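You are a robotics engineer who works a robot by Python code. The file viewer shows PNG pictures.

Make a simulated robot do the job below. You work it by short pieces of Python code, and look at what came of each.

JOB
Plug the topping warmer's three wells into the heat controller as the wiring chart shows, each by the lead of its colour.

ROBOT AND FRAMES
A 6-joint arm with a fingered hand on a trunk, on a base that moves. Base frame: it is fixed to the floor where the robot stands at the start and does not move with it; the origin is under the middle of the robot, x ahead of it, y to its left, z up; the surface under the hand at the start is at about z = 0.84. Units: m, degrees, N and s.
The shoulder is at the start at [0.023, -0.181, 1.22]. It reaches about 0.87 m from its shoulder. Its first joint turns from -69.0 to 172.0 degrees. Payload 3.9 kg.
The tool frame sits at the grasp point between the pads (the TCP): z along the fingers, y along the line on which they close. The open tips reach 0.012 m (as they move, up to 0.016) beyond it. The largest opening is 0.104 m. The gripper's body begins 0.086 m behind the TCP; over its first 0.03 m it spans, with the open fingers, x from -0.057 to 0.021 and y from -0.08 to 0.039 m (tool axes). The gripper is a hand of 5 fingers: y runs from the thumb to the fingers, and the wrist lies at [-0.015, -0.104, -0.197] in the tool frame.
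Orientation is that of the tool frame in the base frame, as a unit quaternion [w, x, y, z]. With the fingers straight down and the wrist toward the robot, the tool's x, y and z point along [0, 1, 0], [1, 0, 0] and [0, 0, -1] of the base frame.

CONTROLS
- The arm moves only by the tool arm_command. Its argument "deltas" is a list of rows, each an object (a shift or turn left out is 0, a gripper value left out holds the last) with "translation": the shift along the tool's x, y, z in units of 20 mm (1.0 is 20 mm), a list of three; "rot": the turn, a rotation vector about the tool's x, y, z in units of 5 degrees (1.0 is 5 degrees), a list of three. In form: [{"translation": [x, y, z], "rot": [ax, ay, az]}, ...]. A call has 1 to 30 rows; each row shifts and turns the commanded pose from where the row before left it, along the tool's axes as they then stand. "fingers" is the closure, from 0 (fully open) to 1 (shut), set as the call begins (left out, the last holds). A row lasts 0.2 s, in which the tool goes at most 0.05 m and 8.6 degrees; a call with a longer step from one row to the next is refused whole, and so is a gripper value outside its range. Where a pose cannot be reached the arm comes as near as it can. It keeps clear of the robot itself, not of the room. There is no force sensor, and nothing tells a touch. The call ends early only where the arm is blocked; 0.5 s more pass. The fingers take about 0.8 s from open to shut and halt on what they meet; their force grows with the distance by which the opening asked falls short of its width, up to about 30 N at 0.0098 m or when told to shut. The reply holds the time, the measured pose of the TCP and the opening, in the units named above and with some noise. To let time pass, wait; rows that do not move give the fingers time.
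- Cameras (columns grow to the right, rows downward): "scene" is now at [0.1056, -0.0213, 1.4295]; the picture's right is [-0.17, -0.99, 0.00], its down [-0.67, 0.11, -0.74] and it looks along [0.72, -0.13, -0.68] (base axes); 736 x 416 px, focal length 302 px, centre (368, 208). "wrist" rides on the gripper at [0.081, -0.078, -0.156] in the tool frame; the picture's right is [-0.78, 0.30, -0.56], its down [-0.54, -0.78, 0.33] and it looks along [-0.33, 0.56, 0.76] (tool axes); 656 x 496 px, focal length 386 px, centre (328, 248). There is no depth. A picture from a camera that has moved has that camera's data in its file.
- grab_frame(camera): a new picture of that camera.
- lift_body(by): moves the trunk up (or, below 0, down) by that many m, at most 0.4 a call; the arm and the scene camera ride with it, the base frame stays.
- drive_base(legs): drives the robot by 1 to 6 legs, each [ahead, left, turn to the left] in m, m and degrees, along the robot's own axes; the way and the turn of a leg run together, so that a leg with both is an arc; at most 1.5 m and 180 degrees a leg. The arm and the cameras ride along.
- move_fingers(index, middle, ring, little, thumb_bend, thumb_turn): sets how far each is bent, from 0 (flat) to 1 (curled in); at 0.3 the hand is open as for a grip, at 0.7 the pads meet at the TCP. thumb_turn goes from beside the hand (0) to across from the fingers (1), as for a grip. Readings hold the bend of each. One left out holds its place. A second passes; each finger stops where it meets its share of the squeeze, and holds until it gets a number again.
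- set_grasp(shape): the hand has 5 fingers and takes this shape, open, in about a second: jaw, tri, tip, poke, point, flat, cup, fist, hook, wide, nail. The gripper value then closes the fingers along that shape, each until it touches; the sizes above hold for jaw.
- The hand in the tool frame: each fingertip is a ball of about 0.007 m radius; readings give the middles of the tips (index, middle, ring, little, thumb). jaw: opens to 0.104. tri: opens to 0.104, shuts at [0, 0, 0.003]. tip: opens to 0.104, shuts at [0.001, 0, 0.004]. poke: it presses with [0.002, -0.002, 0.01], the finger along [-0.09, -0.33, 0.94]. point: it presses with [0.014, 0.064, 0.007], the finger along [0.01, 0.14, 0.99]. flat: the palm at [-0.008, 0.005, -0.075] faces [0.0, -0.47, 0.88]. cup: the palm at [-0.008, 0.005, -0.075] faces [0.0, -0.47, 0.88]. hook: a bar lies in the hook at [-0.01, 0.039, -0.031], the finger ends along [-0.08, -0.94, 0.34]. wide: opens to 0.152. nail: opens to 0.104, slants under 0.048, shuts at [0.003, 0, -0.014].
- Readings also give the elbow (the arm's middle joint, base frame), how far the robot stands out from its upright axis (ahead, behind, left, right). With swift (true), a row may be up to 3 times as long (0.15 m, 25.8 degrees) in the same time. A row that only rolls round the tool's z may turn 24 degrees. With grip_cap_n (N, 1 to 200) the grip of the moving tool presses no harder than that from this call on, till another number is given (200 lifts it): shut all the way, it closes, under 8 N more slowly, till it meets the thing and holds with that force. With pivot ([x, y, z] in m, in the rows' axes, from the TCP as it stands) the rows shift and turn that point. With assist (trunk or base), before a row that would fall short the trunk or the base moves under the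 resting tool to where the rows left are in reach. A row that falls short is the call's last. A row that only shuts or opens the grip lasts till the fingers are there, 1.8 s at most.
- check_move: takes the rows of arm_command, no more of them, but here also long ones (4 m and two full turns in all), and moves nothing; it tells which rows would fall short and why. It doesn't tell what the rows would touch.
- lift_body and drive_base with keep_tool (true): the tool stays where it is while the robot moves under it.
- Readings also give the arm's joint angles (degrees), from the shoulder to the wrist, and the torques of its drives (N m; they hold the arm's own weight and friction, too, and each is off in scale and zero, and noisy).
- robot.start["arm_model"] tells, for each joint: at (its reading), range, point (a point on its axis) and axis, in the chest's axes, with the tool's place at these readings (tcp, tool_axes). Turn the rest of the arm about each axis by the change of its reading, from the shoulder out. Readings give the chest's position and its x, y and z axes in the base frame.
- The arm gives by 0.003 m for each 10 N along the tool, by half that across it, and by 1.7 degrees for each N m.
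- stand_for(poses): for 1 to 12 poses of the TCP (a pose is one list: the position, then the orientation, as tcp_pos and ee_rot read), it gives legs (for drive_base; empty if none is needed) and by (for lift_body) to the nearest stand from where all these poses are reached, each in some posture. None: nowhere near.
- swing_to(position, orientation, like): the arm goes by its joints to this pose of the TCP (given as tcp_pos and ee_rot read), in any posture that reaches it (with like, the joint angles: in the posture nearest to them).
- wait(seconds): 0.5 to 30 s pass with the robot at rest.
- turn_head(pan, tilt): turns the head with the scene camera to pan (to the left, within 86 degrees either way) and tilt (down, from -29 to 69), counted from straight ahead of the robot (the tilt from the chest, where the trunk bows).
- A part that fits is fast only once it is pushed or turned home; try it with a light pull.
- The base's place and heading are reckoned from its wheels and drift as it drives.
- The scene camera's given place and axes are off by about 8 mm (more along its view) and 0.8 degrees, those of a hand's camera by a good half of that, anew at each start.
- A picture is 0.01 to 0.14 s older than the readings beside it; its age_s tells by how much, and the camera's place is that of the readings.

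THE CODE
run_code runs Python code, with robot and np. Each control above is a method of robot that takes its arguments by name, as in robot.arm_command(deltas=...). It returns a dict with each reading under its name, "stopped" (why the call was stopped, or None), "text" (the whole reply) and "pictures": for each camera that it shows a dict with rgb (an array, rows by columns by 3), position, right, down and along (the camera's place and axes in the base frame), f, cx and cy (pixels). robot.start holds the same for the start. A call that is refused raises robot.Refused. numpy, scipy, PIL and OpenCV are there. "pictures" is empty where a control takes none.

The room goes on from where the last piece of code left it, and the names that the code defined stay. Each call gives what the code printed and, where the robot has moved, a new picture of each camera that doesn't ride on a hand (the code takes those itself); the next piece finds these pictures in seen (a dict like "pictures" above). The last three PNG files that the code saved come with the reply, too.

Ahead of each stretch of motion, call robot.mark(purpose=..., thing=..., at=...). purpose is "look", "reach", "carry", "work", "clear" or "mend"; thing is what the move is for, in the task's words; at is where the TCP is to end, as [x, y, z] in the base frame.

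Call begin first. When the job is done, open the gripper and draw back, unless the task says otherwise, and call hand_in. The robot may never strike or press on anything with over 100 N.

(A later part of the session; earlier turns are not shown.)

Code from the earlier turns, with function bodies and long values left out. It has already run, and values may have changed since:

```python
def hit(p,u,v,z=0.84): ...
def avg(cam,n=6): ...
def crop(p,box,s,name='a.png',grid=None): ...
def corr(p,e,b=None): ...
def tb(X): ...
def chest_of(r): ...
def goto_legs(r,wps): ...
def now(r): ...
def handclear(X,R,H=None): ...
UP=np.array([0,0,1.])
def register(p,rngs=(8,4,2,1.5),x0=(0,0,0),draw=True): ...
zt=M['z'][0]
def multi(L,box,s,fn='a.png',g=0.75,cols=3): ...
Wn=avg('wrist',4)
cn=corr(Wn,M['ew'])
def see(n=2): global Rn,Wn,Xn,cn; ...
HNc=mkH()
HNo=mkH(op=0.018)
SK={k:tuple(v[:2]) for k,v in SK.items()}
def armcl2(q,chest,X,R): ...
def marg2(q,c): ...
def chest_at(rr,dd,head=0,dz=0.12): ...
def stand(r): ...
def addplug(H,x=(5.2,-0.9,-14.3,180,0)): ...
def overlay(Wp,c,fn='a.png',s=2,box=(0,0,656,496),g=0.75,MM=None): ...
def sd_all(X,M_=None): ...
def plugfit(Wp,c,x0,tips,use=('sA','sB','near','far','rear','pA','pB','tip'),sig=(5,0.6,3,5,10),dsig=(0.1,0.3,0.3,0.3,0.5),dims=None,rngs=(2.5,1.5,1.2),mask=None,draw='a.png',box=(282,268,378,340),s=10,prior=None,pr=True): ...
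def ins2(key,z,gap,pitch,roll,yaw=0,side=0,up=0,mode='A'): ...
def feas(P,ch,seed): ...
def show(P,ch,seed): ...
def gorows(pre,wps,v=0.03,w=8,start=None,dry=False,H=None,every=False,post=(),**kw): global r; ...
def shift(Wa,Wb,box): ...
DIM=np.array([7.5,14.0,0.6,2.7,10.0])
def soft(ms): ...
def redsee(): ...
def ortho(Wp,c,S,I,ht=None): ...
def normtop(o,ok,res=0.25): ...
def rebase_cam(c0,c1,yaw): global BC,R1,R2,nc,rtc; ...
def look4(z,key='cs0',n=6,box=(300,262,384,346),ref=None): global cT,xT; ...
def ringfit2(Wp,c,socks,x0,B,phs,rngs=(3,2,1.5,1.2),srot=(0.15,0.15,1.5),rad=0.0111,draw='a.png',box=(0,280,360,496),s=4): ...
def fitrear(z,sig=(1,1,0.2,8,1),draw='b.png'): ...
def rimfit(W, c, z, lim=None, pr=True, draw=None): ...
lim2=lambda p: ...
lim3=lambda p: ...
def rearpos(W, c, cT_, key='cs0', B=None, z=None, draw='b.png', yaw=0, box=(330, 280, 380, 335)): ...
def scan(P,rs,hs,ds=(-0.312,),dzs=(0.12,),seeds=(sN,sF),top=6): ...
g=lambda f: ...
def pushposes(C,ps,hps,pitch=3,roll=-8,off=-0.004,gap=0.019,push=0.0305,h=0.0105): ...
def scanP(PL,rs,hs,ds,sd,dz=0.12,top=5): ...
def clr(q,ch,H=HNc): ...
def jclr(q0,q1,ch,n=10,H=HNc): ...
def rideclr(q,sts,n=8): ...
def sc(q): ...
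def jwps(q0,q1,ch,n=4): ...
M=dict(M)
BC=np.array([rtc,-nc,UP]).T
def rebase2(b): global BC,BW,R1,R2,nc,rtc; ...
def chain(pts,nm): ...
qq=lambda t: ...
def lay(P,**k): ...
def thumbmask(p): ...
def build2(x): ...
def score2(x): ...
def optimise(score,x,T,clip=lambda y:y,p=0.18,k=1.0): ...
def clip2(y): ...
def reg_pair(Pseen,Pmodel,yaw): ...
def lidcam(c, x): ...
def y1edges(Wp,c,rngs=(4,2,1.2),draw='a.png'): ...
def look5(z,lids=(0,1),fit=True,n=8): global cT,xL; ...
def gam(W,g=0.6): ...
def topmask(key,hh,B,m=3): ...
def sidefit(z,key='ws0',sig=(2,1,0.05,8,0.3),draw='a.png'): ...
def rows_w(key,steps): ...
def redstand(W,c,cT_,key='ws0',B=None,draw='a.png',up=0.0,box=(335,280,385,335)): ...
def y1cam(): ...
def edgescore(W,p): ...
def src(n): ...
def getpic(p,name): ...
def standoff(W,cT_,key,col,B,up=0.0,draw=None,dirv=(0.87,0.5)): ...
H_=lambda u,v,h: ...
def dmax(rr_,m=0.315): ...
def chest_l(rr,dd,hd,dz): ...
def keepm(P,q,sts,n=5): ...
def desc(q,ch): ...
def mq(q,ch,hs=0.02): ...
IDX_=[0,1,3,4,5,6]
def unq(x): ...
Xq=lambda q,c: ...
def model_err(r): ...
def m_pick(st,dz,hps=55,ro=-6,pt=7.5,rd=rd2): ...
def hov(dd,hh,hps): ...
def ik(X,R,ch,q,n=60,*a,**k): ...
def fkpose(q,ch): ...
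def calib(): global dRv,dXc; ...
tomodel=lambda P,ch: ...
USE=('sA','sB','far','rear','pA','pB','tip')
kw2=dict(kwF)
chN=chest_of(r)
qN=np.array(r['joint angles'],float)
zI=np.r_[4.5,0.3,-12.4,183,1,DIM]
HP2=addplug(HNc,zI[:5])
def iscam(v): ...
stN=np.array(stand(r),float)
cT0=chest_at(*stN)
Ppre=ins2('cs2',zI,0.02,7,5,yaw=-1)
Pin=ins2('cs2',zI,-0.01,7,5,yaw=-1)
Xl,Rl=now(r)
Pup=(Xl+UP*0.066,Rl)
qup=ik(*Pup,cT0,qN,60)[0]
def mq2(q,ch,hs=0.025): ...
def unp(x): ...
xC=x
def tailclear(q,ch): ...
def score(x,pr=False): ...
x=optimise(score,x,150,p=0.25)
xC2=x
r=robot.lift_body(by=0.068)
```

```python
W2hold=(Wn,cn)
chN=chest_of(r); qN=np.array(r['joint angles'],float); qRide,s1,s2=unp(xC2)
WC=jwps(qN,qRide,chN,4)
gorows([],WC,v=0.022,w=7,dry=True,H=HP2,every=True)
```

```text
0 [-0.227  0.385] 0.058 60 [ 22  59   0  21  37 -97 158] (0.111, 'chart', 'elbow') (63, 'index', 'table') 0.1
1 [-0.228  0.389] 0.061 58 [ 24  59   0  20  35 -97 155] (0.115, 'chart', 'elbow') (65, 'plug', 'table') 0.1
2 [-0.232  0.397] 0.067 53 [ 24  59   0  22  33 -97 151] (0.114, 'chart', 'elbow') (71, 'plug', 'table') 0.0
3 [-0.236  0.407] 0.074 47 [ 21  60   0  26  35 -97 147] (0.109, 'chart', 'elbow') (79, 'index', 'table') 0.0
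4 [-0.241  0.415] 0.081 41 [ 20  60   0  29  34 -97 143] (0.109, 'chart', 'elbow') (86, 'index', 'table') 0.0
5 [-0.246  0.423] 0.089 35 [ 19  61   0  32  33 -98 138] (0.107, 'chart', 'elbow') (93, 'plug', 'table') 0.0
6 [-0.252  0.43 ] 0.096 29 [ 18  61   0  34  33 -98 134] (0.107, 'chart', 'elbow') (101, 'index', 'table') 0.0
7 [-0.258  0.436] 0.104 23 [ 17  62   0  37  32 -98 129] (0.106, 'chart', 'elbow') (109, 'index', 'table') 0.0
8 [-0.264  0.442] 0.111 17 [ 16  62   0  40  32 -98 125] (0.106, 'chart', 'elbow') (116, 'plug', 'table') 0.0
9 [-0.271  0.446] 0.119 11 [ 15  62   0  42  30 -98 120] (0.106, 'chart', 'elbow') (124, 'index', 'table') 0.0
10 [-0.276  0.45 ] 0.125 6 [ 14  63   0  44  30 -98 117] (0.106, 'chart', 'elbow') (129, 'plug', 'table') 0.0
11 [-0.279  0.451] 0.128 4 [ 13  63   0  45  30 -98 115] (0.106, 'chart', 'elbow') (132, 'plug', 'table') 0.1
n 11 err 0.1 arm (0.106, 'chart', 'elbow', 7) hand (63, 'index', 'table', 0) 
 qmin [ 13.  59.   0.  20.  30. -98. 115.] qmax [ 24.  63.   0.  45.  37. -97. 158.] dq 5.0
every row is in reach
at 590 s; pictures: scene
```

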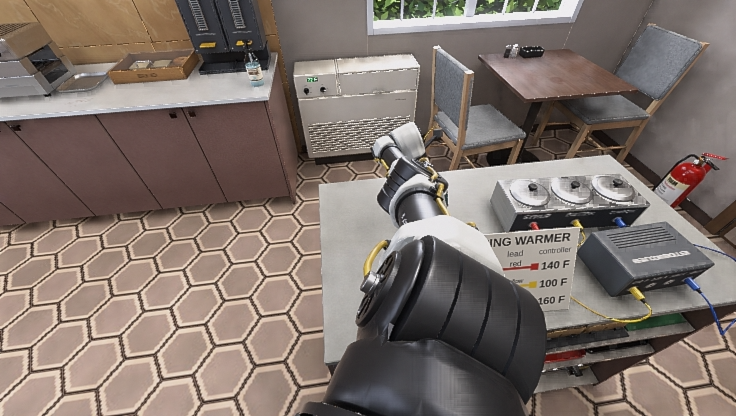

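```python
WC=[(X+UP*h_,R) for (X,R),h_ in zip(WC,(0.007,0.006,0.003,0))]
gorows([],WC,v=0.022,w=7,H=HP2)
calib(); see(6); print(r['opening'],r['fingertips'][0],r['fingertips'][4],shift(W2hold[0],Wn,(296,276,358,306)))
crop(Wn,(0,0,656,496),2,'b.png')
qRide=np.array(r['joint angles'],float); stN=np.array(stand(r),float); print(stN,chest_of(r)[0]-chest_at(*stN)[0])
for a_,b_,n_ in ((stN,s1,6),(s1,s2,6)):
    for t in np.linspace(0,1,n_+1)[1:]:
        c=chest_at(*(a_*(1-t)+b_*t)); X,R=fkpose(qRide,c); print(np.round(tb(X),3),round(X[2]-zt,3),clr(qRide,c,HP2))
print(goto_legs(r,[s1,s2])[0])
```

```text
n 11 err 0.1 arm (0.105, 'chart', 'elbow', 2) hand (63, 'index', 'table', 0) 
 qmin [  13.   59.    0.   21.   30. -100.  115.] qmax [ 22.  63.   0.  45.  40. -97. 158.] dq 5.0
{'stopped': None, 'time_s': 593.1, 'tcp_pos': [0.4242, -0.4307, 0.9715], 'ee_rot': [0.008, 0.173, 0.985, -0.02], 'opening': 0.0088, 'bend': [0.75, 1.0, 1.0, 1.0, 0.5, 1.0], 'joint angles': [10.0, 64.3, 0.0, 49.0, 33.4, -98.9, 117.3], 'joint torques': [5.32, 18.92, 0.21, 1.61, -1.44, -0.24, -0.02], 'chest position': [1.114, -0.8378, 1.3397]}
!! ["joints allow a turn about the tool's z of: [0.0, -10.0]"]
 err mm [ 0.7 -2.5  1.5] deg [-0.09  0.23  0.14]
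model offset [-1.5  2.4  3.7]
0.0088 [0.0038, 0.0097, -0.0142] [0.0026, -0.0142, -0.0157] (array([0.41, 0.68], dtype=float32), 0.764)
[-0.516 -0.314 60.3  ] [ 0.001   0.0011 -0.0017]
[-0.221  0.422] 0.132 (0.108, 'elbow', 'chart')
[-0.156  0.388] 0.132 (0.107, 'fore', 'chart')
[-0.093  0.349] 0.132 (0.073, 'index', 'warmer')
[-0.033  0.306] 0.132 (0.047, 'index', 'warmer')
[0.024 0.258] 0.132 (0.046, 'plug', 'warmer')
[0.079 0.207] 0.132 (0.032, 'little', 'chart')
[0.121 0.168] 0.132 (0.047, 'index', 'ctrl')
[0.16  0.126] 0.132 (0.044, 'plug', 'ctrl')
[0.197 0.082] 0.132 (0.044, 'plug', 'ctrl')
[0.231 0.037] 0.132 (0.045, 'plug', 'ctrl')
[ 0.263 -0.011] 0.132 (0.056, 'thumb', 'ctrl')
[ 0.291 -0.06 ] 0.132 (0.092, 'thumb', 'ctrl')
[[-0.0717571049641931, 0.012838012582271697, -26.96496507092138], [-0.025809274412963157, -0.025832102375660183, -22.344216872086122]]
at 593 s; pictures: scene, b.png
```

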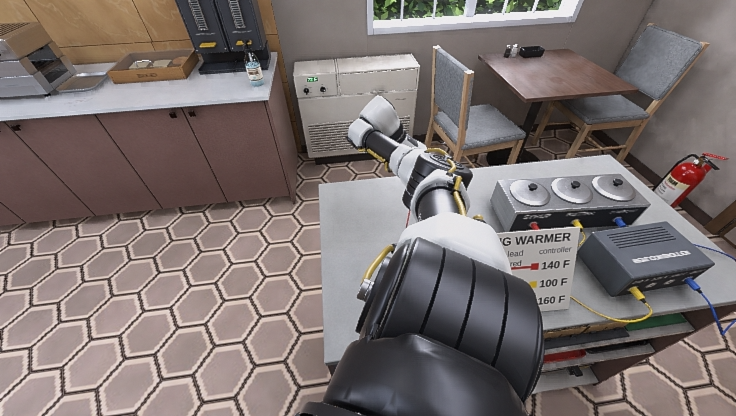

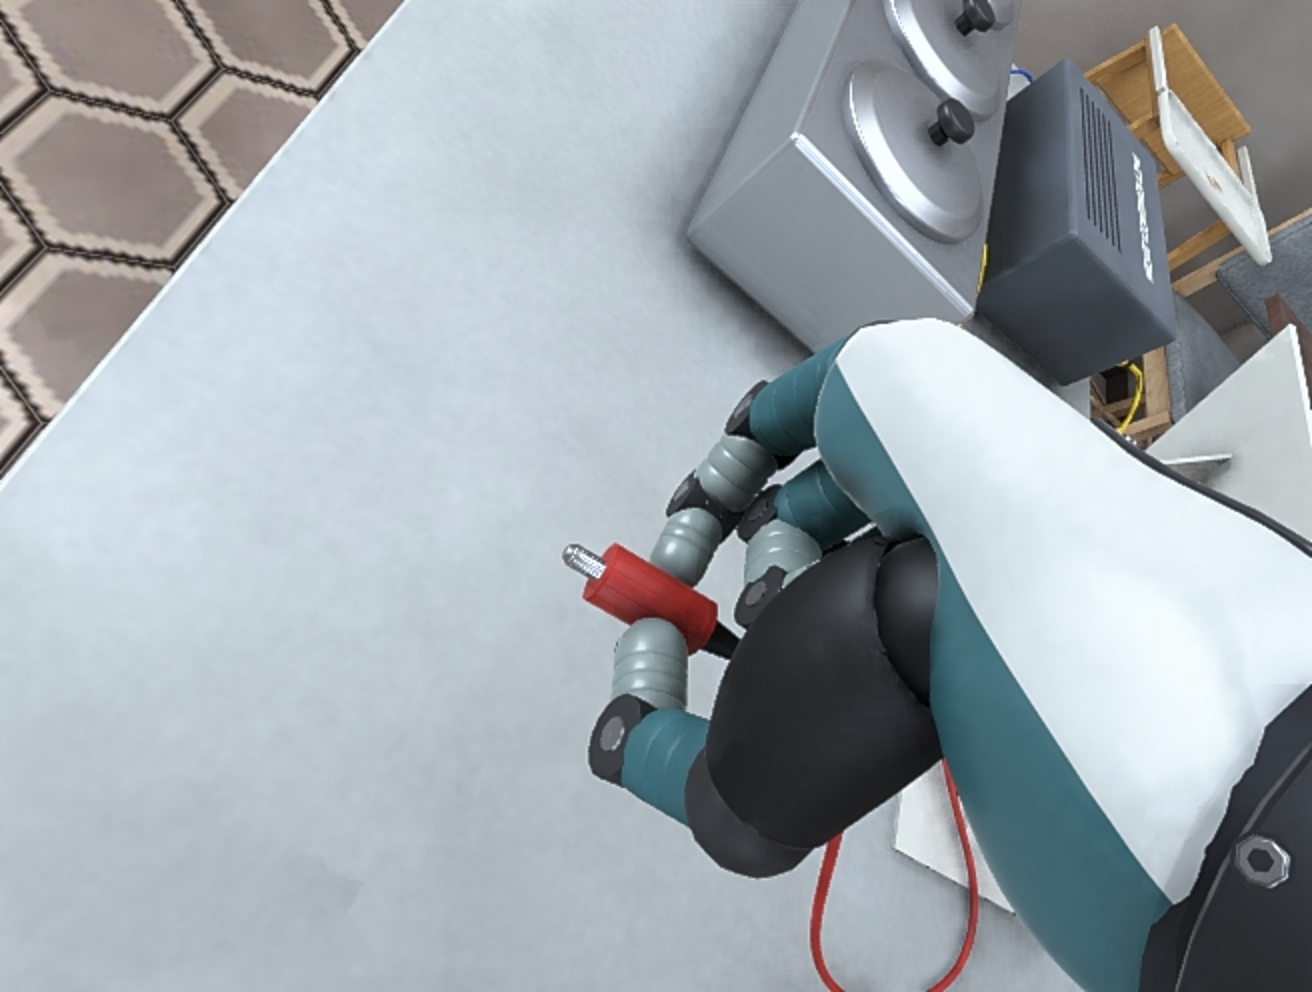

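```python
s1b=np.array([-0.470,-0.364,34.0])
L_,c_=goto_legs(r,[s1b]); print(L_)
r=robot.drive_base(legs=L_)
print(r['stopped'],r['time_s'],stand(r),r['joint angles'],r['opening'],r['fingertips'][0],r['fingertips'][4])
Ps=avg('scene',6); b2_=register(Ps)
see(6); overlay(Wn,cn,'a.png')
```

```text
[[-0.06801135943447281, 0.005208662860425159, -26.292763979131337]]
None 595.3 (np.float64(-0.471), np.float64(-0.368), np.float64(33.5)) [11.4, 63.6, 0.0, 47.9, 31.6, -99.1, 116.5] 0.0088 [0.0038, 0.0097, -0.0142] [0.0026, -0.0142, -0.0157]
offset [-7.68  8.6   0.62 -0.18  0.21 -0.03] inliers 179/240 med 0.25
at 595 s; pictures: scene, s.png, a.png
```

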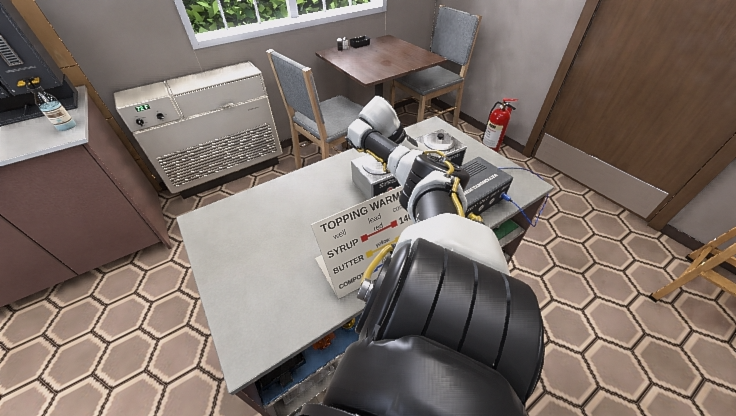

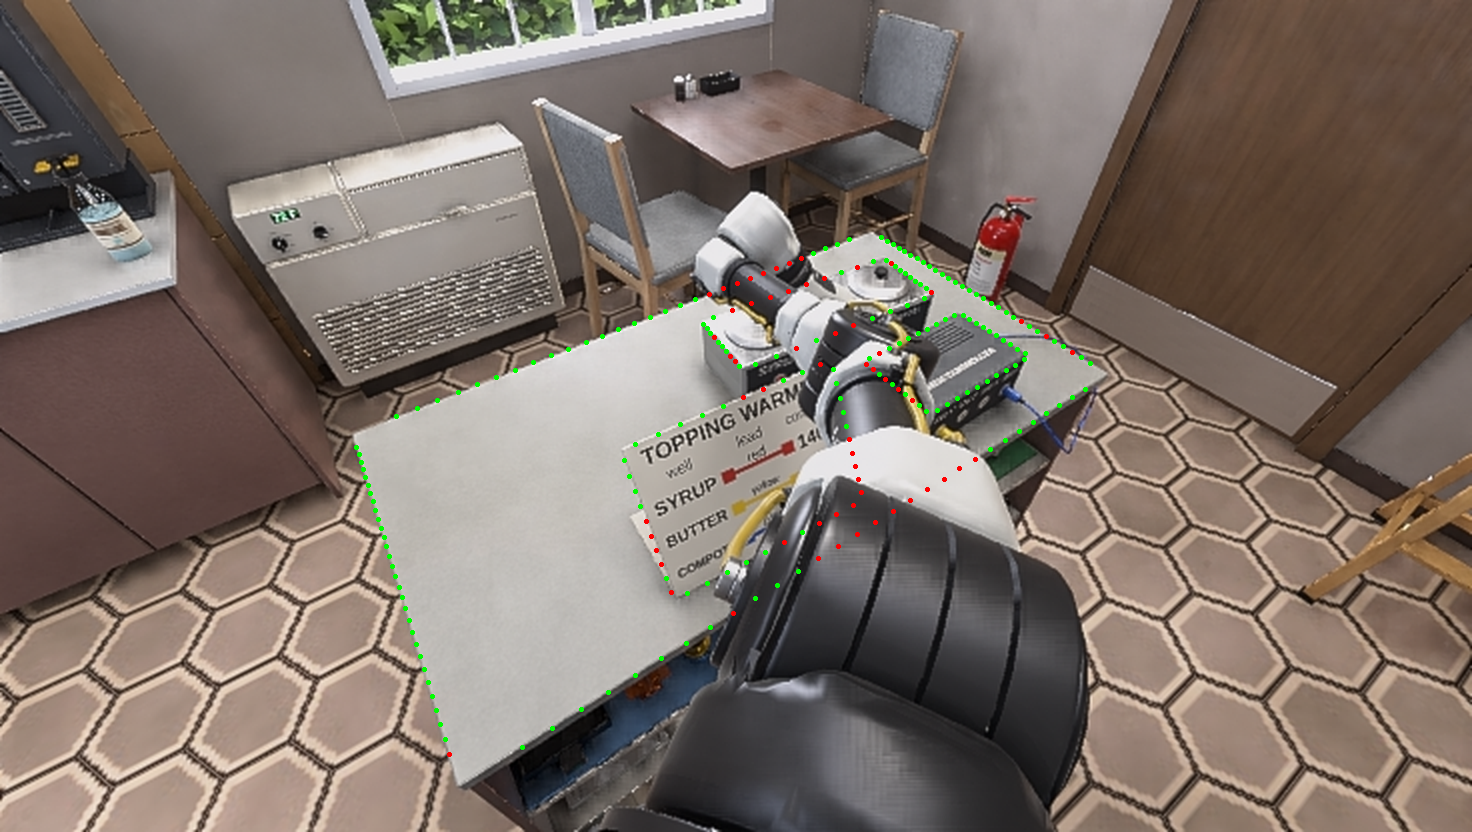

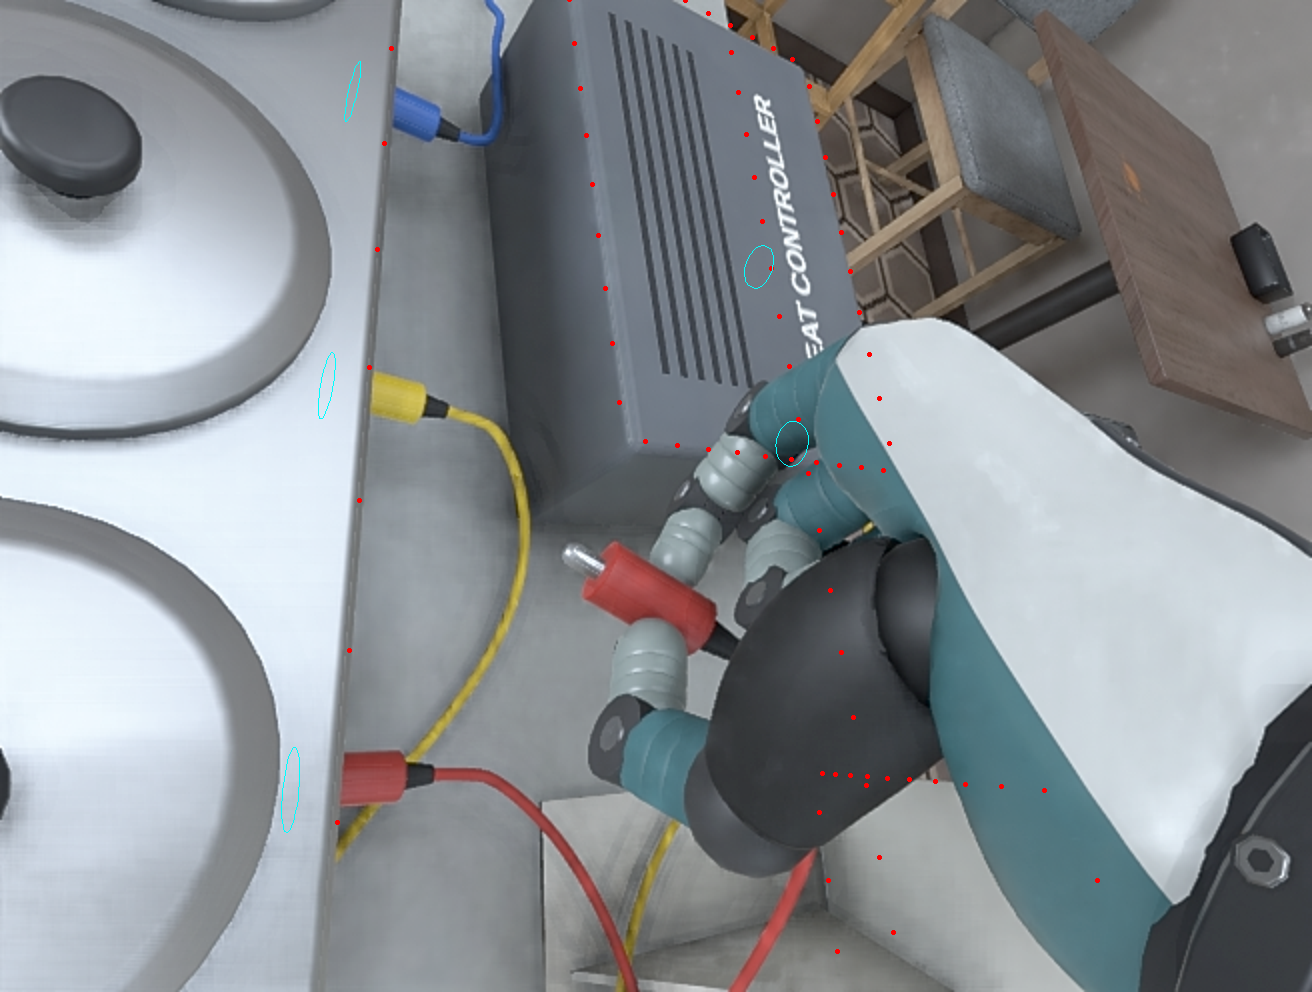

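```python
VH=(Wn,cn); rebase2(b2_-np.array([-0.00337,0.00983,0.03]))
stN=np.array(stand(r),float); qRide=np.array(r['joint angles'],float); calib(); s2b=np.array([-0.432,-0.383,11.3]); print(stN)
for t in np.linspace(0,1,7):
    c=chest_at(*(stN*(1-t)+s2b*t)); X,R=fkpose(qRide,c); print(np.round(tb(X),3),round(X[2]-zt,3),clr(qRide,c,HP2))
L_,c_=goto_legs(r,[s2b]); print(L_)
assert rideclr(qRide,[stN,s2b])[0]>0.022
r=robot.drive_base(legs=L_)
print(r['stopped'],r['time_s'],stand(r),r['joint angles'],r['opening'],r['fingertips'][0],r['fingertips'][4])
Ps=avg('scene',6); b3_=register(Ps)
see(8); overlay(Wn,cn,'a.png')
```

```text
model offset [-2.4  4.1  3.4]
[-0.469 -0.37  34.1  ]
[0.076 0.218] 0.132 (0.039, 'little', 'chart')
[0.119 0.179] 0.132 (0.048, 'index', 'ctrl')
[0.161 0.137] 0.132 (0.044, 'plug', 'ctrl')
[0.2   0.093] 0.132 (0.044, 'plug', 'ctrl')
[0.235 0.046] 0.132 (0.044, 'plug', 'ctrl')
[ 0.268 -0.002] 0.132 (0.051, 'thumb', 'ctrl')
[ 0.298 -0.052] 0.132 (0.085, 'thumb', 'ctrl')
[[-0.02644713340901564, -0.028820379301802954, -22.784244606627226]]
None 597.0 (np.float64(-0.429), np.float64(-0.38), np.float64(11.3)) [11.4, 63.6, 0.0, 48.0, 31.7, -99.1, 116.5] 0.0088 [0.0038, 0.0097, -0.0142] [0.0026, -0.0142, -0.0157]
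offset [-8.5   3.08  0.26  0.01  0.42 -0.02] inliers 195/225 med 0.31
at 597 s; pictures: scene, s.png, a.png
```

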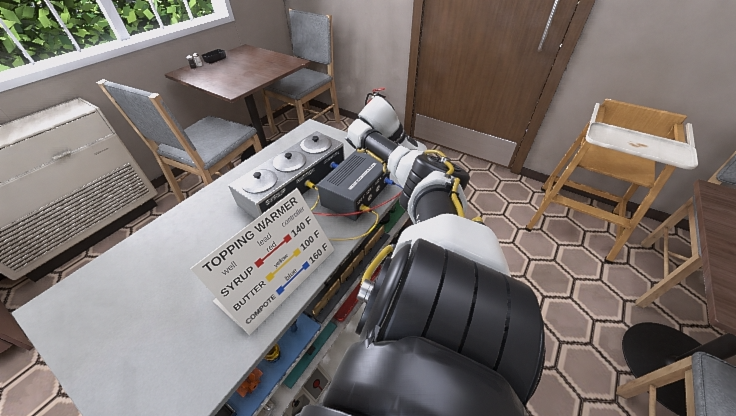

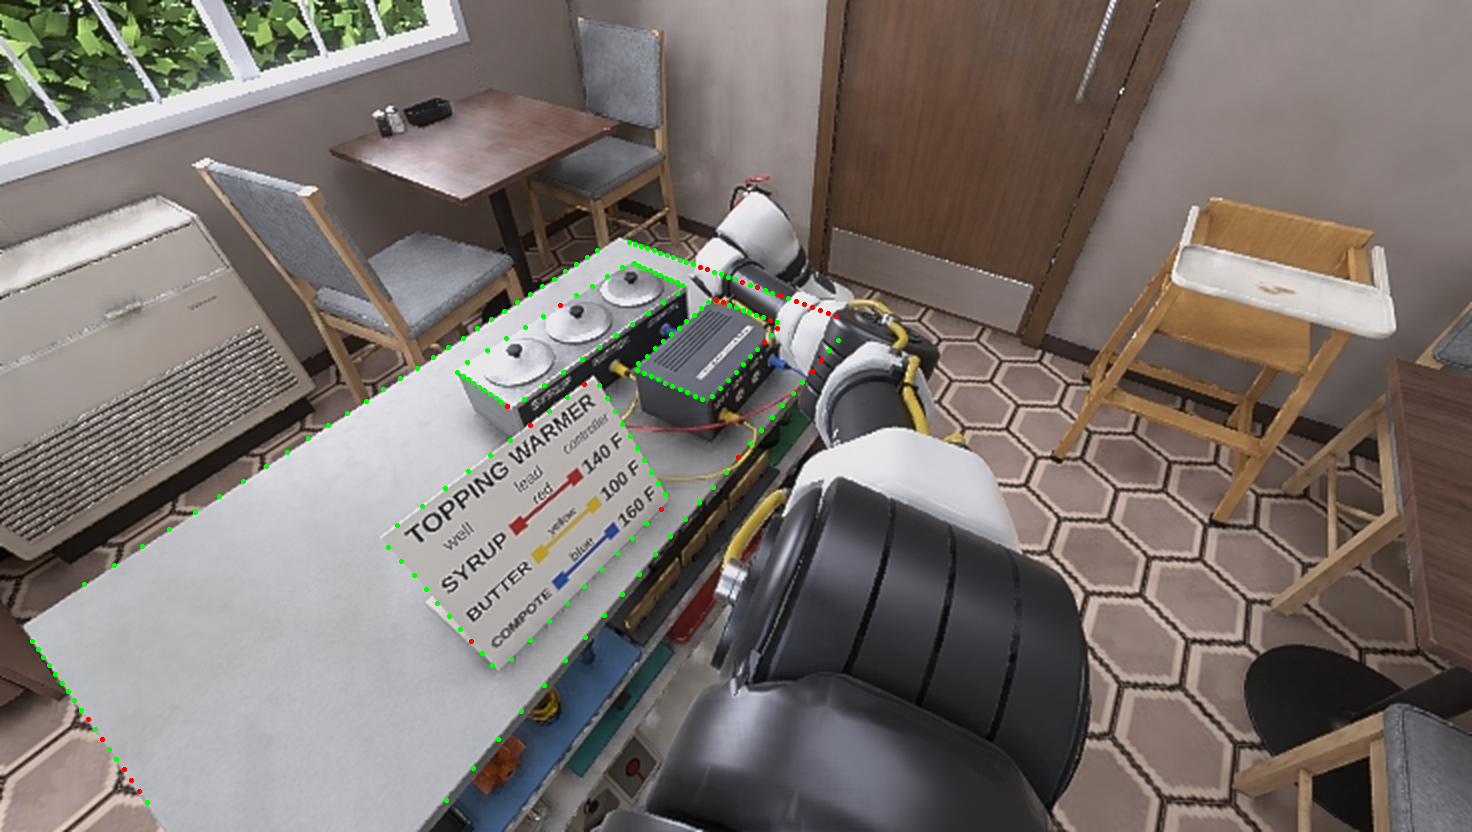

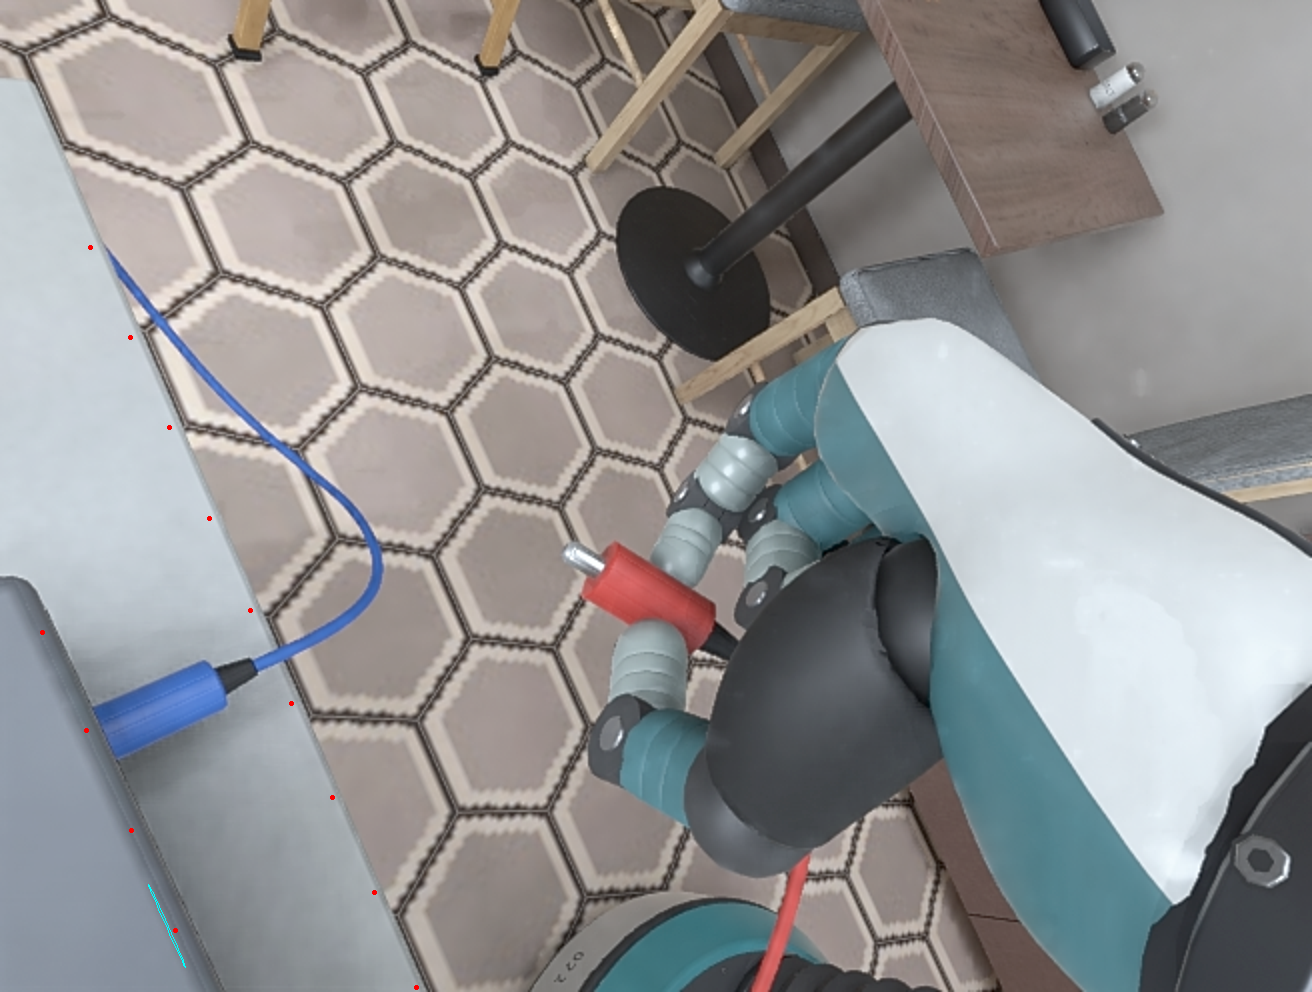

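```python
VI=(Wn,cn); rebase2(b3_-np.array([-0.00337,0.00983,0.03])); calib(); chN=chest_of(r); qN=np.array(r['joint angles'],float); print(stand(r))
overlay(Wn,cn,'b.png')
# blue plug seen from here
S3=SK['cs3'][0]
u_rear=np.array([110.0,342.5]); u_face=np.array([51.5,367.0])
for u in (u_rear,u_face): print('blue axis point rel cs3',BC.T@(hit(cn,u[0],u[1],S3[2])-S3)*1000)
zR2=plugfit(Wn,cn,[4.5,0.3,-12.4,180,1],r['fingertips'],use=USE,**kw2)
kwZ=dict(kw2); kwZ['sig']=(9,9,0.05,8,10); 
zR2=plugfit(Wn,cn,[4.9,-0.3,-12.4,180,1],r['fingertips'],use=USE,**kwZ)
```

```text
model offset [-0.7  3.   2.3]
(np.float64(-0.434), np.float64(-0.379), np.float64(11.5))
blue axis point rel cs3 [ -8.5184 -27.4338   0.    ]
blue axis point rel cs3 [-8.0529  0.1259  0.    ]
x [  5.51   0.69 -10.12 179.59   1.67] dims [ 7.5 14.   0.6  2.7 10. ] sd [0.23 0.26 0.43 0.74 1.32] rms 0.32 tip [29.5  0.9 -9.4]
x [  6.69  -0.64 -12.37 180.88  -1.01] dims [ 7.5 14.   0.6  2.7 10. ] sd [0.06 0.06 0.06 0.59 1.01] rms 0.39 tip [ 30.7  -1.  -12.8]
at 597 s; pictures: b.png, a.png
```

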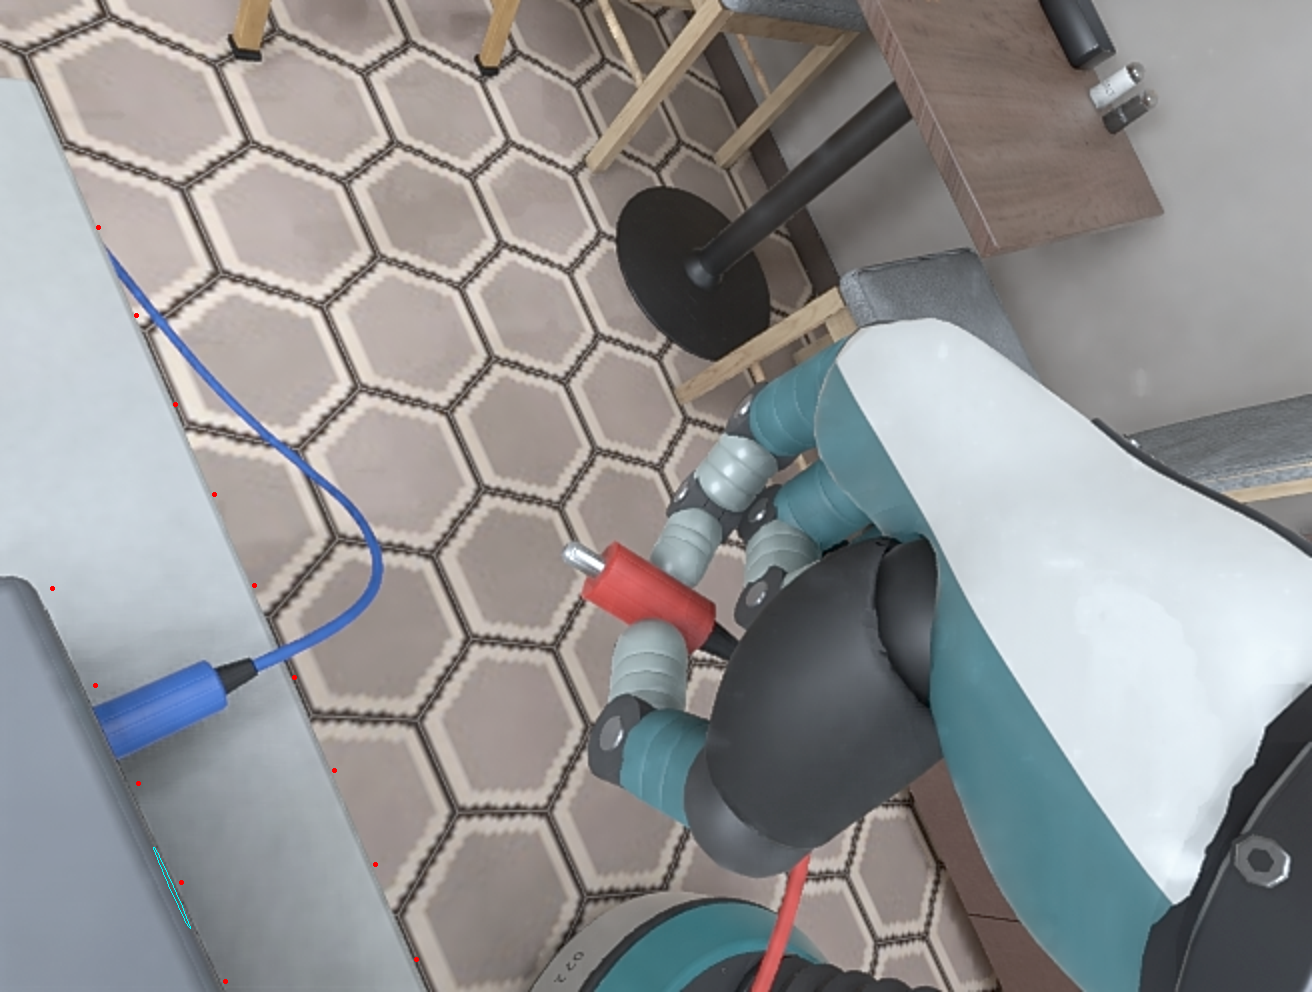

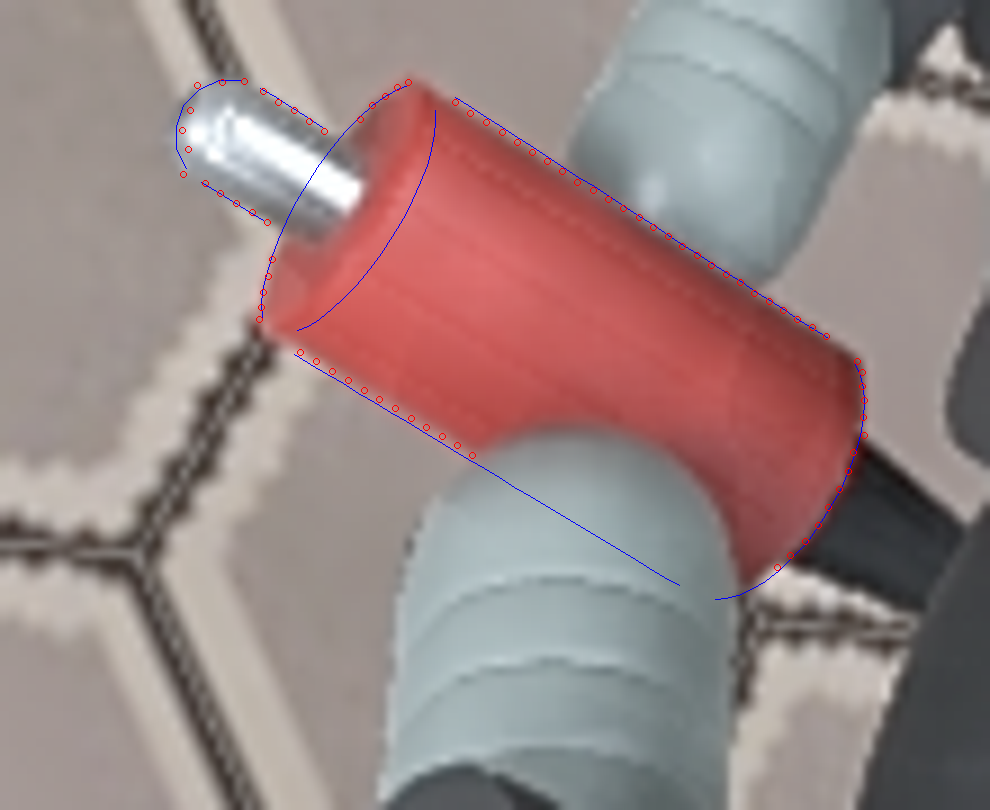

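```python
rebase2(reg_pair(S3+BC@np.array([-0.0083,0.0003,0]),S3,0))
S3=SK['cs3'][0]
for u in (u_rear,u_face): print('blue axis point rel cs3',BC.T@(hit(cn,u[0],u[1],S3[2])-S3)*1000)
cands=[]
for k,v in list(globals().items()):
    W_=v if iscam(v) else v[0] if isinstance(v,(tuple,list)) and len(v) and iscam(v[0]) else None
    if W_ is not None and 'rgb' in W_ and W_['rgb'].shape[0]==496:
        p=W_['rgb'][292:300,320:332].reshape(-1,3).mean(0); th=W_['rgb'][316:322,322:330].mean()
        col='red' if p[0]>1.6*p[1] else 'yel' if p[0]>1.5*p[2] and p[1]>1.4*p[2] else None
        if col: cands.append((k,col,W_,round(W_['rgb'][260:340,270:380].mean())))
print([(k,c,b) for k,c,_,b in cands])
```

```text
blue axis point rel cs3 [ -0.2184 -27.7338   0.    ]
blue axis point rel cs3 [ 0.2471 -0.1741  0.    ]
[('W0', 'red', 108), ('W', 'red', 60), ('Wn', 'red', 109), ('cn', 'red', 109), ('Wc', 'yel', 86), ('Wref', 'red', 60), ('cA', 'yel', 124), ('cB', 'yel', 119), ('cC', 'yel', 90), ('cH', 'yel', 113), ('WY1', 'yel', 101), ('cY1', 'yel', 101), ('WY2', 'yel', 102), ('cY2', 'yel', 102), ('WY3', 'yel', 98), ('cY3', 'yel', 98), ('WY4', 'yel', 94), ('cY4', 'yel', 94), ('WY5', 'yel', 95), ('cY5', 'yel', 95), ('WY6', 'yel', 101), ('cY6', 'yel', 101), ('WY7', 'yel', 140), ('cY7', 'yel', 140), ('Wsyr', 'yel', 115), ('WH2', 'yel', 113), ('VA', 'yel', 124), ('VB', 'yel', 119), ('VC', 'yel', 90), ('VD', 'yel', 86), ('cc_', 'yel', 86), ('cTc', 'yel', 86), ('Wk', 'red', 113), ('Wred', 'red', 141), ('VR1', 'red', 75), ('cW', 'red', 75), ('VR2', 'red', 60), ('W2hold', 'red', 137), ('VH', 'red', 93), ('VI', 'red', 109)]
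at 597 s; pictures: none, as the robot has not moved
```

```python
D_={k:W_ for k,c,W_,b in cands}
def freefit(W_,x0=(4.5,0.3,-12,180,1),**k):
    c=corr(W_,M['ew']); kk=dict(kw2); kk.update(k); kk['draw']=None
    return plugfit(W_,c,list(x0),r['fingertips'],use=USE,**kk)
for k in ('Wk','Wred','W2hold','VH','VI','WY7','Wsyr','WH2','VA','VB'):
    print(k,end=' '); freefit(D_[k])
multi([D_[k] for k in ('Wk','Wred','W2hold','VH','VI','VB')],(274,262,378,340),5,'a.png',g=0.8)
```

```text
Wk x [  2.06   0.79  -9.55 180.47  -0.69] dims [ 7.5 14.   0.6  2.7 10. ] sd [0.24 0.26 0.44 0.61 1.12] rms 0.33 tip [26.1  0.6 -9.8]
Wred x [  4.19   0.25 -12.25 182.11   2.5 ] dims [ 7.5 14.   0.6  2.7 10. ] sd [0.2  0.22 0.36 0.51 0.97] rms 0.22 tip [ 28.2  -0.6 -11.2]
W2hold x [  4.75   0.79 -10.43 183.21   2.49] dims [ 7.5 14.   0.6  2.7 10. ] sd [0.24 0.26 0.44 0.67 1.26] rms 0.34 tip [28.7 -0.5 -9.4]
VH x [  5.37   0.63 -10.2  180.33   1.82] dims [ 7.5 14.   0.6  2.7 10. ] sd [0.21 0.24 0.4  0.63 1.1 ] rms 0.33 tip [29.4  0.5 -9.4]
VI x [  5.51   0.7  -10.11 179.55   1.74] dims [ 7.5 14.   0.6  2.7 10. ] sd [0.23 0.25 0.43 0.74 1.32] rms 0.32 tip [29.5  0.9 -9.4]
WY7 x [  4.79   0.16 -12.31 185.93   3.35] dims [ 7.5 14.   0.6  2.7 10. ] sd [0.21 0.24 0.41 0.48 0.96] rms 0.21 tip [ 28.6  -2.3 -10.9]
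Wsyr x [  3.93  -0.19 -13.07 184.02   5.01] dims [ 7.5 14.   0.6  2.7 10. ] sd [0.19 0.21 0.35 0.51 0.97] rms 0.29 tip [ 27.8  -1.9 -11. ]
WH2 x [  3.55   0.15 -12.44 185.39   1.62] dims [ 7.5 14.   0.6  2.7 10. ] sd [0.23 0.26 0.44 0.49 0.99] rms 0.34 tip [ 27.4  -2.1 -11.8]
VA x [  3.96  -0.37 -13.05 182.74   0.05] dims [ 7.5 14.   0.6  2.7 10. ] sd [0.23 0.25 0.43 0.51 0.97] rms 0.35 tip [ 27.9  -1.5 -13. ]
VB x [  4.7   -0.91 -14.12 182.46  -4.04] dims [ 7.5 14.   0.6  2.7 10. ] sd [0.27 0.3  0.51 0.47 0.87] rms 0.32 tip [ 28.6  -1.9 -15.8]
at 597 s; pictures: a.png
```

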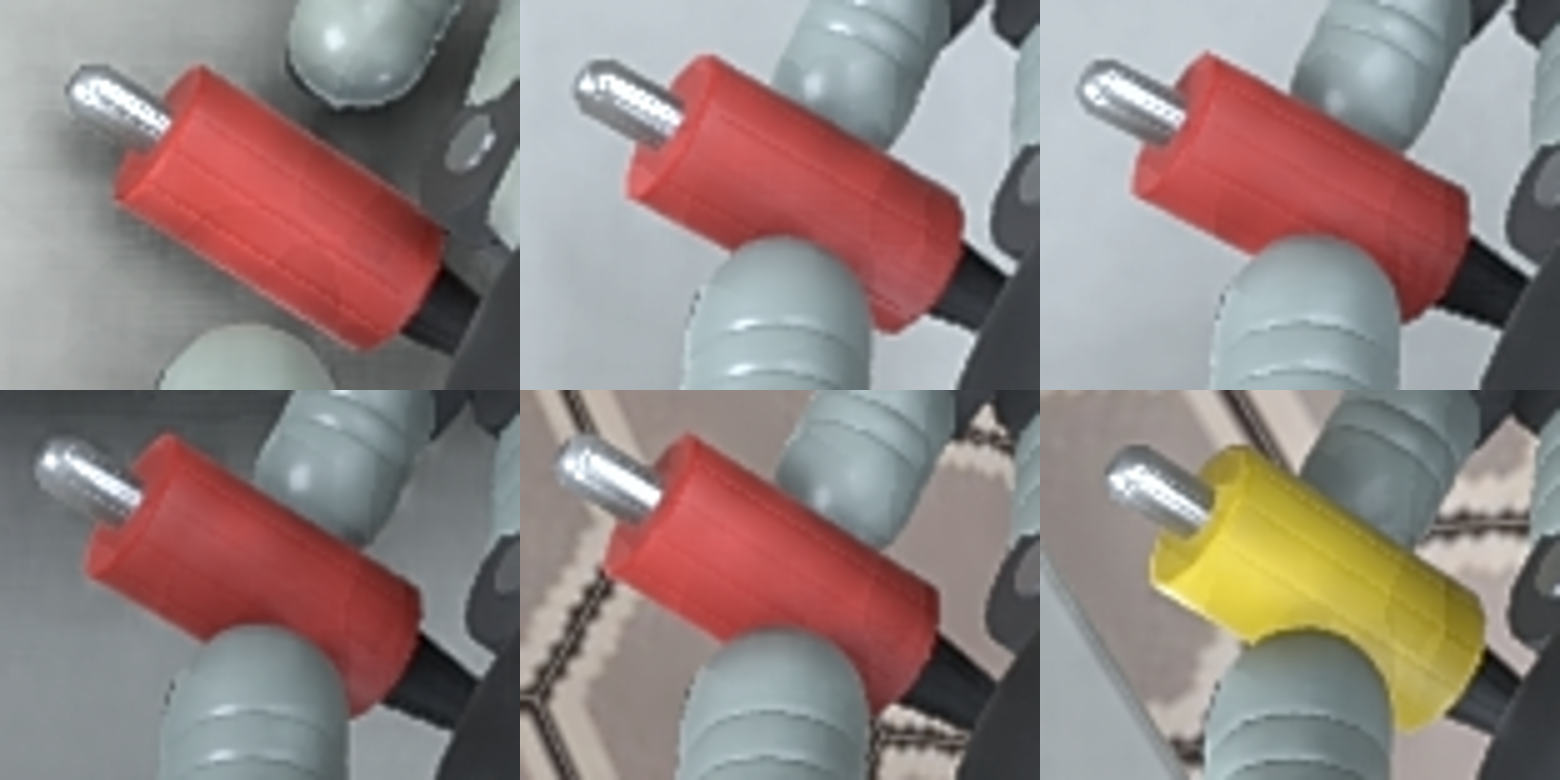

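```python
for k in ('Wred','W2hold','VH','VI','WY7','WH2','VA','VB'):
    print(k,end=' '); freefit(D_[k],dsig=[0.3,0.005,0.005,0.1,0.005])
print('z held')
for k in ('Wred','W2hold','VH','VI','WY7','WH2','VA','VB'):
    print(k,end=' '); freefit(D_[k],x0=(5,0,-12.4,180,1),dsig=[0.3,0.005,0.005,0.1,0.005],sig=(9,9,0.02,8,10))
```

```text
Wred x [  4.81  -0.42 -13.52 182.91   1.27] dims [ 7.36 14.    0.6   2.66 10.  ] sd [0.34 0.37 0.68 0.62 1.09] rms 0.19 tip [ 28.8  -1.6 -13. ]
W2hold x [  6.05  -0.61 -13.1  185.09  -0.42] dims [ 7.23 14.    0.6   2.6  10.  ] sd [0.46 0.51 0.93 0.78 1.41] rms 0.28 tip [ 30.   -2.7 -13.3]
VH x [  6.95  -1.03 -13.43 182.3   -2.23] dims [ 7.19 14.    0.6   1.17 10.  ] sd [0.52 0.56 1.02 0.81 1.35] rms 0.27 tip [ 30.9  -2.  -14.4]
VI x [  7.21  -1.19 -13.72 183.33  -3.56] dims [ 7.13 14.    0.6   1.4  10.  ] sd [0.55 0.6  1.11 0.77 1.28] rms 0.24 tip [ 31.1  -2.6 -15.2]
WY7 x [  5.34  -0.44 -13.5  185.81   2.07] dims [ 7.39 14.    0.6   1.2  10.  ] sd [0.37 0.41 0.73 0.56 1.04] rms 0.29 tip [ 29.2  -2.9 -12.6]
WH2 x [  4.78  -1.13 -14.8  186.55   1.6 ] dims [ 7.23 14.    0.6   1.83 10.  ] sd [0.42 0.45 0.82 0.66 1.23] rms 0.31 tip [ 28.6  -3.9 -14.1]
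VA x [  4.73  -1.15 -14.45 183.69  -0.04] dims [ 7.35 14.    0.6   1.78 10.  ] sd [0.42 0.45 0.82 0.62 1.11] rms 0.28 tip [ 28.7  -2.7 -14.5]
VB x [  6.76  -3.2  -18.24 185.42  -7.98] dims [ 7.22 14.    0.6   0.8  10.  ] sd [0.77 0.83 1.5  0.75 1.25] rms 0.31 tip [ 30.4  -5.4 -21.6]
z held
Wred x [  4.25   0.2  -12.4  182.12   2.66] dims [ 7.44 14.    0.6   2.69 10.  ] sd [0.05 0.04 0.02 0.43 0.79] rms 0.20 tip [ 28.2  -0.7 -11.3]
W2hold x [  5.77  -0.24 -12.4  183.55   2.34] dims [ 7.27 14.    0.6   2.61 10.  ] sd [0.05 0.04 0.02 0.39 0.72] rms 0.21 tip [ 29.7  -1.7 -11.4]
VH x [  6.45  -0.47 -12.4  181.18  -0.9 ] dims [ 7.27 14.    0.6   0.84 10.  ] sd [0.05 0.04 0.02 0.5  0.73] rms 0.38 tip [ 30.4  -1.  -12.8]
VI x [  6.57  -0.47 -12.4  182.36  -1.97] dims [ 7.21 14.    0.6   1.4  10.  ] sd [0.05 0.04 0.02 0.38 0.61] rms 0.25 tip [ 30.5  -1.5 -13.2]
WY7 x [  4.82   0.15 -12.4  184.89   3.67] dims [ 7.46 14.    0.6   1.2  10.  ] sd [0.05 0.04 0.02 0.37 0.7 ] rms 0.30 tip [ 28.7  -1.9 -10.9]
WH2 x [  3.62   0.18 -12.4  184.91   4.29] dims [ 7.4 14.   0.6  2.  10. ] sd [0.05 0.04 0.02 0.48 0.9 ] rms 0.37 tip [ 27.5  -1.9 -10.6]
VA x [  3.69  -0.04 -12.4  182.32   2.28] dims [ 7.5  14.    0.6   1.83 10.  ] sd [0.05 0.04 0.02 0.42 0.76] rms 0.30 tip [ 27.7  -1.  -11.4]
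VB x [  3.96   0.01 -12.4  180.54  -0.27] dims [ 7.59 14.    0.6   0.9  10.  ] sd [0.06 0.04 0.02 0.45 0.75] rms 0.33 tip [ 28.   -0.2 -12.5]
at 597 s; pictures: none, as the robot has not moved
```

```python
zR2=np.r_[6.55,-0.5,-12.4,181.3,-1.0,DIM]; HP2=addplug(HNc,zR2[:5])
Ppre=ins2('cs2',zR2,0.022,4,5,yaw=-0.5,up=0.0); Pin=ins2('cs2',zR2,-0.0105,4,5,yaw=-0.5)
print(handclear(*Pin,HNc)); print(show(Pin,chN,[0,45,0,55,10,-55,95]))
def blueclear(X,R,H):
    S=H[0][:,:3]@R.T+X; q=(S-SK['cs3'][0])@BC; t=np.clip(q[:,1],-0.028,0); d=np.linalg.norm(q-np.c_[0*t,t,0*t],axis=1)-0.0075-H[0][:,3]; i=d.argmin(); return round(d[i]*1000,1),H[1][i]
for ro in (-5,0,5,10): P=ins2('cs2',zR2,-0.0105,4,ro,yaw=-0.5); print(ro,blueclear(*P,HNc),blueclear(*P,HNo),handclear(*P,HNc)['thumb'])
qe=ik(*Ppre,chN,[0,45,0,55,10,-55,95],60)[0]
WD=[ins2('cs2',zR2,0.062,4,3,yaw=-27,side=0.022,up=0.055),ins2('cs2',zR2,0.040,4,5,yaw=-7,side=0.004,up=0.016),Ppre]
gorows([],WD,v=0.025,w=7,dry=True,H=HP2,every=True)
```

```text
{'camera': ('ctrl', 65), 'flange': ('ctrl', 43), 'index': ('ctrl', 8), 'little': ('ctrl', 52), 'middle': ('ctrl', 23), 'palm': ('ctrl', 12), 'ring': ('ctrl', 39), 'thumb': ('ctrl', 3)}
([0, 52, 0, 53, 12, -58, 94], 0.054)
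-5 (np.float64(2.0), 'index') (np.float64(-6.6), 'index') ('ctrl', 3)
0 (np.float64(3.5), 'index') (np.float64(-4.1), 'index') ('ctrl', 3)
5 (np.float64(5.6), 'index') (np.float64(-0.9), 'index') ('ctrl', 3)
10 (np.float64(7.9), 'index') (np.float64(2.5), 'index') ('ctrl', 3)
0 [ 0.301 -0.048] 0.13 52 [ 11  64   0  48  32 -99 116] (0.166, 'ctrl', 'j7') (81, 'thumb', 'ctrl') 0.0
1 [ 0.301 -0.048] 0.125 50 [  7  65   0  52  34 -98 118] (0.162, 'ctrl', 'j7') (78, 'thumb', 'ctrl') 0.0
2 [ 0.3   -0.046] 0.115 45 [ -1  66   0  58  38 -94 120] (0.153, 'ctrl', 'j7') (74, 'thumb', 'ctrl') 0.0
3 [ 0.298 -0.044] 0.103 39 [ -9  68   0  63  40 -88 121] (0.141, 'ctrl', 'j7') (69, 'thumb', 'ctrl') 0.0
4 [ 0.296 -0.04 ] 0.091 32 [-15  69   0  67  39 -83 122] (0.13, 'ctrl', 'j7') (64, 'thumb', 'ctrl') 0.0
5 [ 0.295 -0.037] 0.079 26 [-20  69   0  69  37 -78 122] (0.12, 'ctrl', 'j7') (60, 'thumb', 'ctrl') 0.0
6 [ 0.293 -0.032] 0.067 20 [-22  68   0  70  33 -73 120] (0.111, 'ctrl', 'j7') (58, 'thumb', 'ctrl') 0.0
7 [ 0.29  -0.026] 0.055 13 [-22  66   0  70  29 -68 117] (0.102, 'ctrl', 'j7') (52, 'pin', 'ctrl') 0.0
8 [ 0.287 -0.018] 0.042 7 [-21  63   0  69  24 -64 112] (0.092, 'ctrl', 'j7') (44, 'pin', 'ctrl') 0.0
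9 [ 0.286 -0.007] 0.03 2 [-17  60   0  65  20 -60 106] (0.081, 'ctrl', 'j7') (31, 'thumb', 'table') 0.0
10 [0.286 0.001] 0.023 0 [-14  58   0  63  18 -58 102] (0.073, 'ctrl', 'j7') (24, 'pin', 'ctrl') 0.0
n 10 err 0.0 arm (0.073, 'ctrl', 'j7', 10) hand (24, 'pin', 'ctrl', 10) 
 qmin [-22.  58.   0.  48.  18. -99. 102.] qmax [ 11.  69.   0.  70.  40. -58. 122.] dq 8.0
every row is in reach
at 597 s; pictures: scene
```

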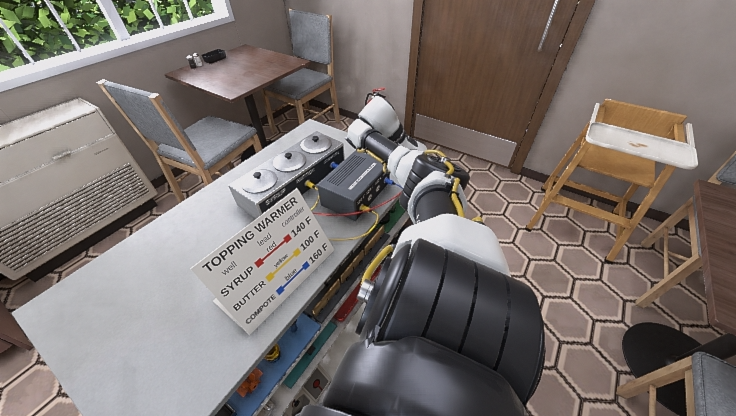

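```python
Ppre=ins2('cs2',zR2,0.022,4,6,yaw=-0.5,up=0.0)
WD=[ins2('cs2',zR2,0.058,4,3,yaw=-27,side=0.024,up=0.055),ins2('cs2',zR2,0.038,4,5,yaw=-7,side=0.005,up=0.016),Ppre]
robot.mark(purpose='carry',thing='free plug of the red lead, to the 140 F socket',at=list(map(float,Ppre[0])))
gorows([],WD,v=0.025,w=7,H=HP2)
calib(); see(10); print(r['opening'],r['fingertips'][0],r['fingertips'][4])
overlay(Wn,cn,'b.png'); VJ=(Wn,cn)
```

```text
n 10 err 0.0 arm (0.072, 'ctrl', 'j7', 10) hand (24, 'pin', 'ctrl', 10) 
 qmin [-20.  57.   0.  48.  16. -99. 103.] qmax [ 11.  67.   0.  69.  38. -58. 120.] dq 7.0
{'stopped': None, 'time_s': 600.5, 'tcp_pos': [1.0207, -0.0074, 0.8659], 'ee_rot': [-0.028, 0.138, 0.988, 0.057], 'opening': 0.0088, 'bend': [0.75, 1.0, 1.0, 1.0, 0.5, 1.0], 'joint angles': [-14.3, 57.3, 0.0, 62.5, 16.5, -57.5, 103.0], 'joint torques': [2.81, 17.92, 0.19, 1.23, -1.18, -0.17, 0.02], 'chest position': [1.2097, -0.7965, 1.3405]}
!! ["joints allow a turn about the tool's z of: [40.0, -50.0]"]
 err mm [ 2.9 -0.3  0.3] deg [0.05 0.09 0.19]
model offset [1.4 2.5 3.2]
0.0088 [0.0038, 0.0097, -0.0142] [0.0026, -0.0142, -0.0157]
at 601 s; pictures: scene, b.png
```

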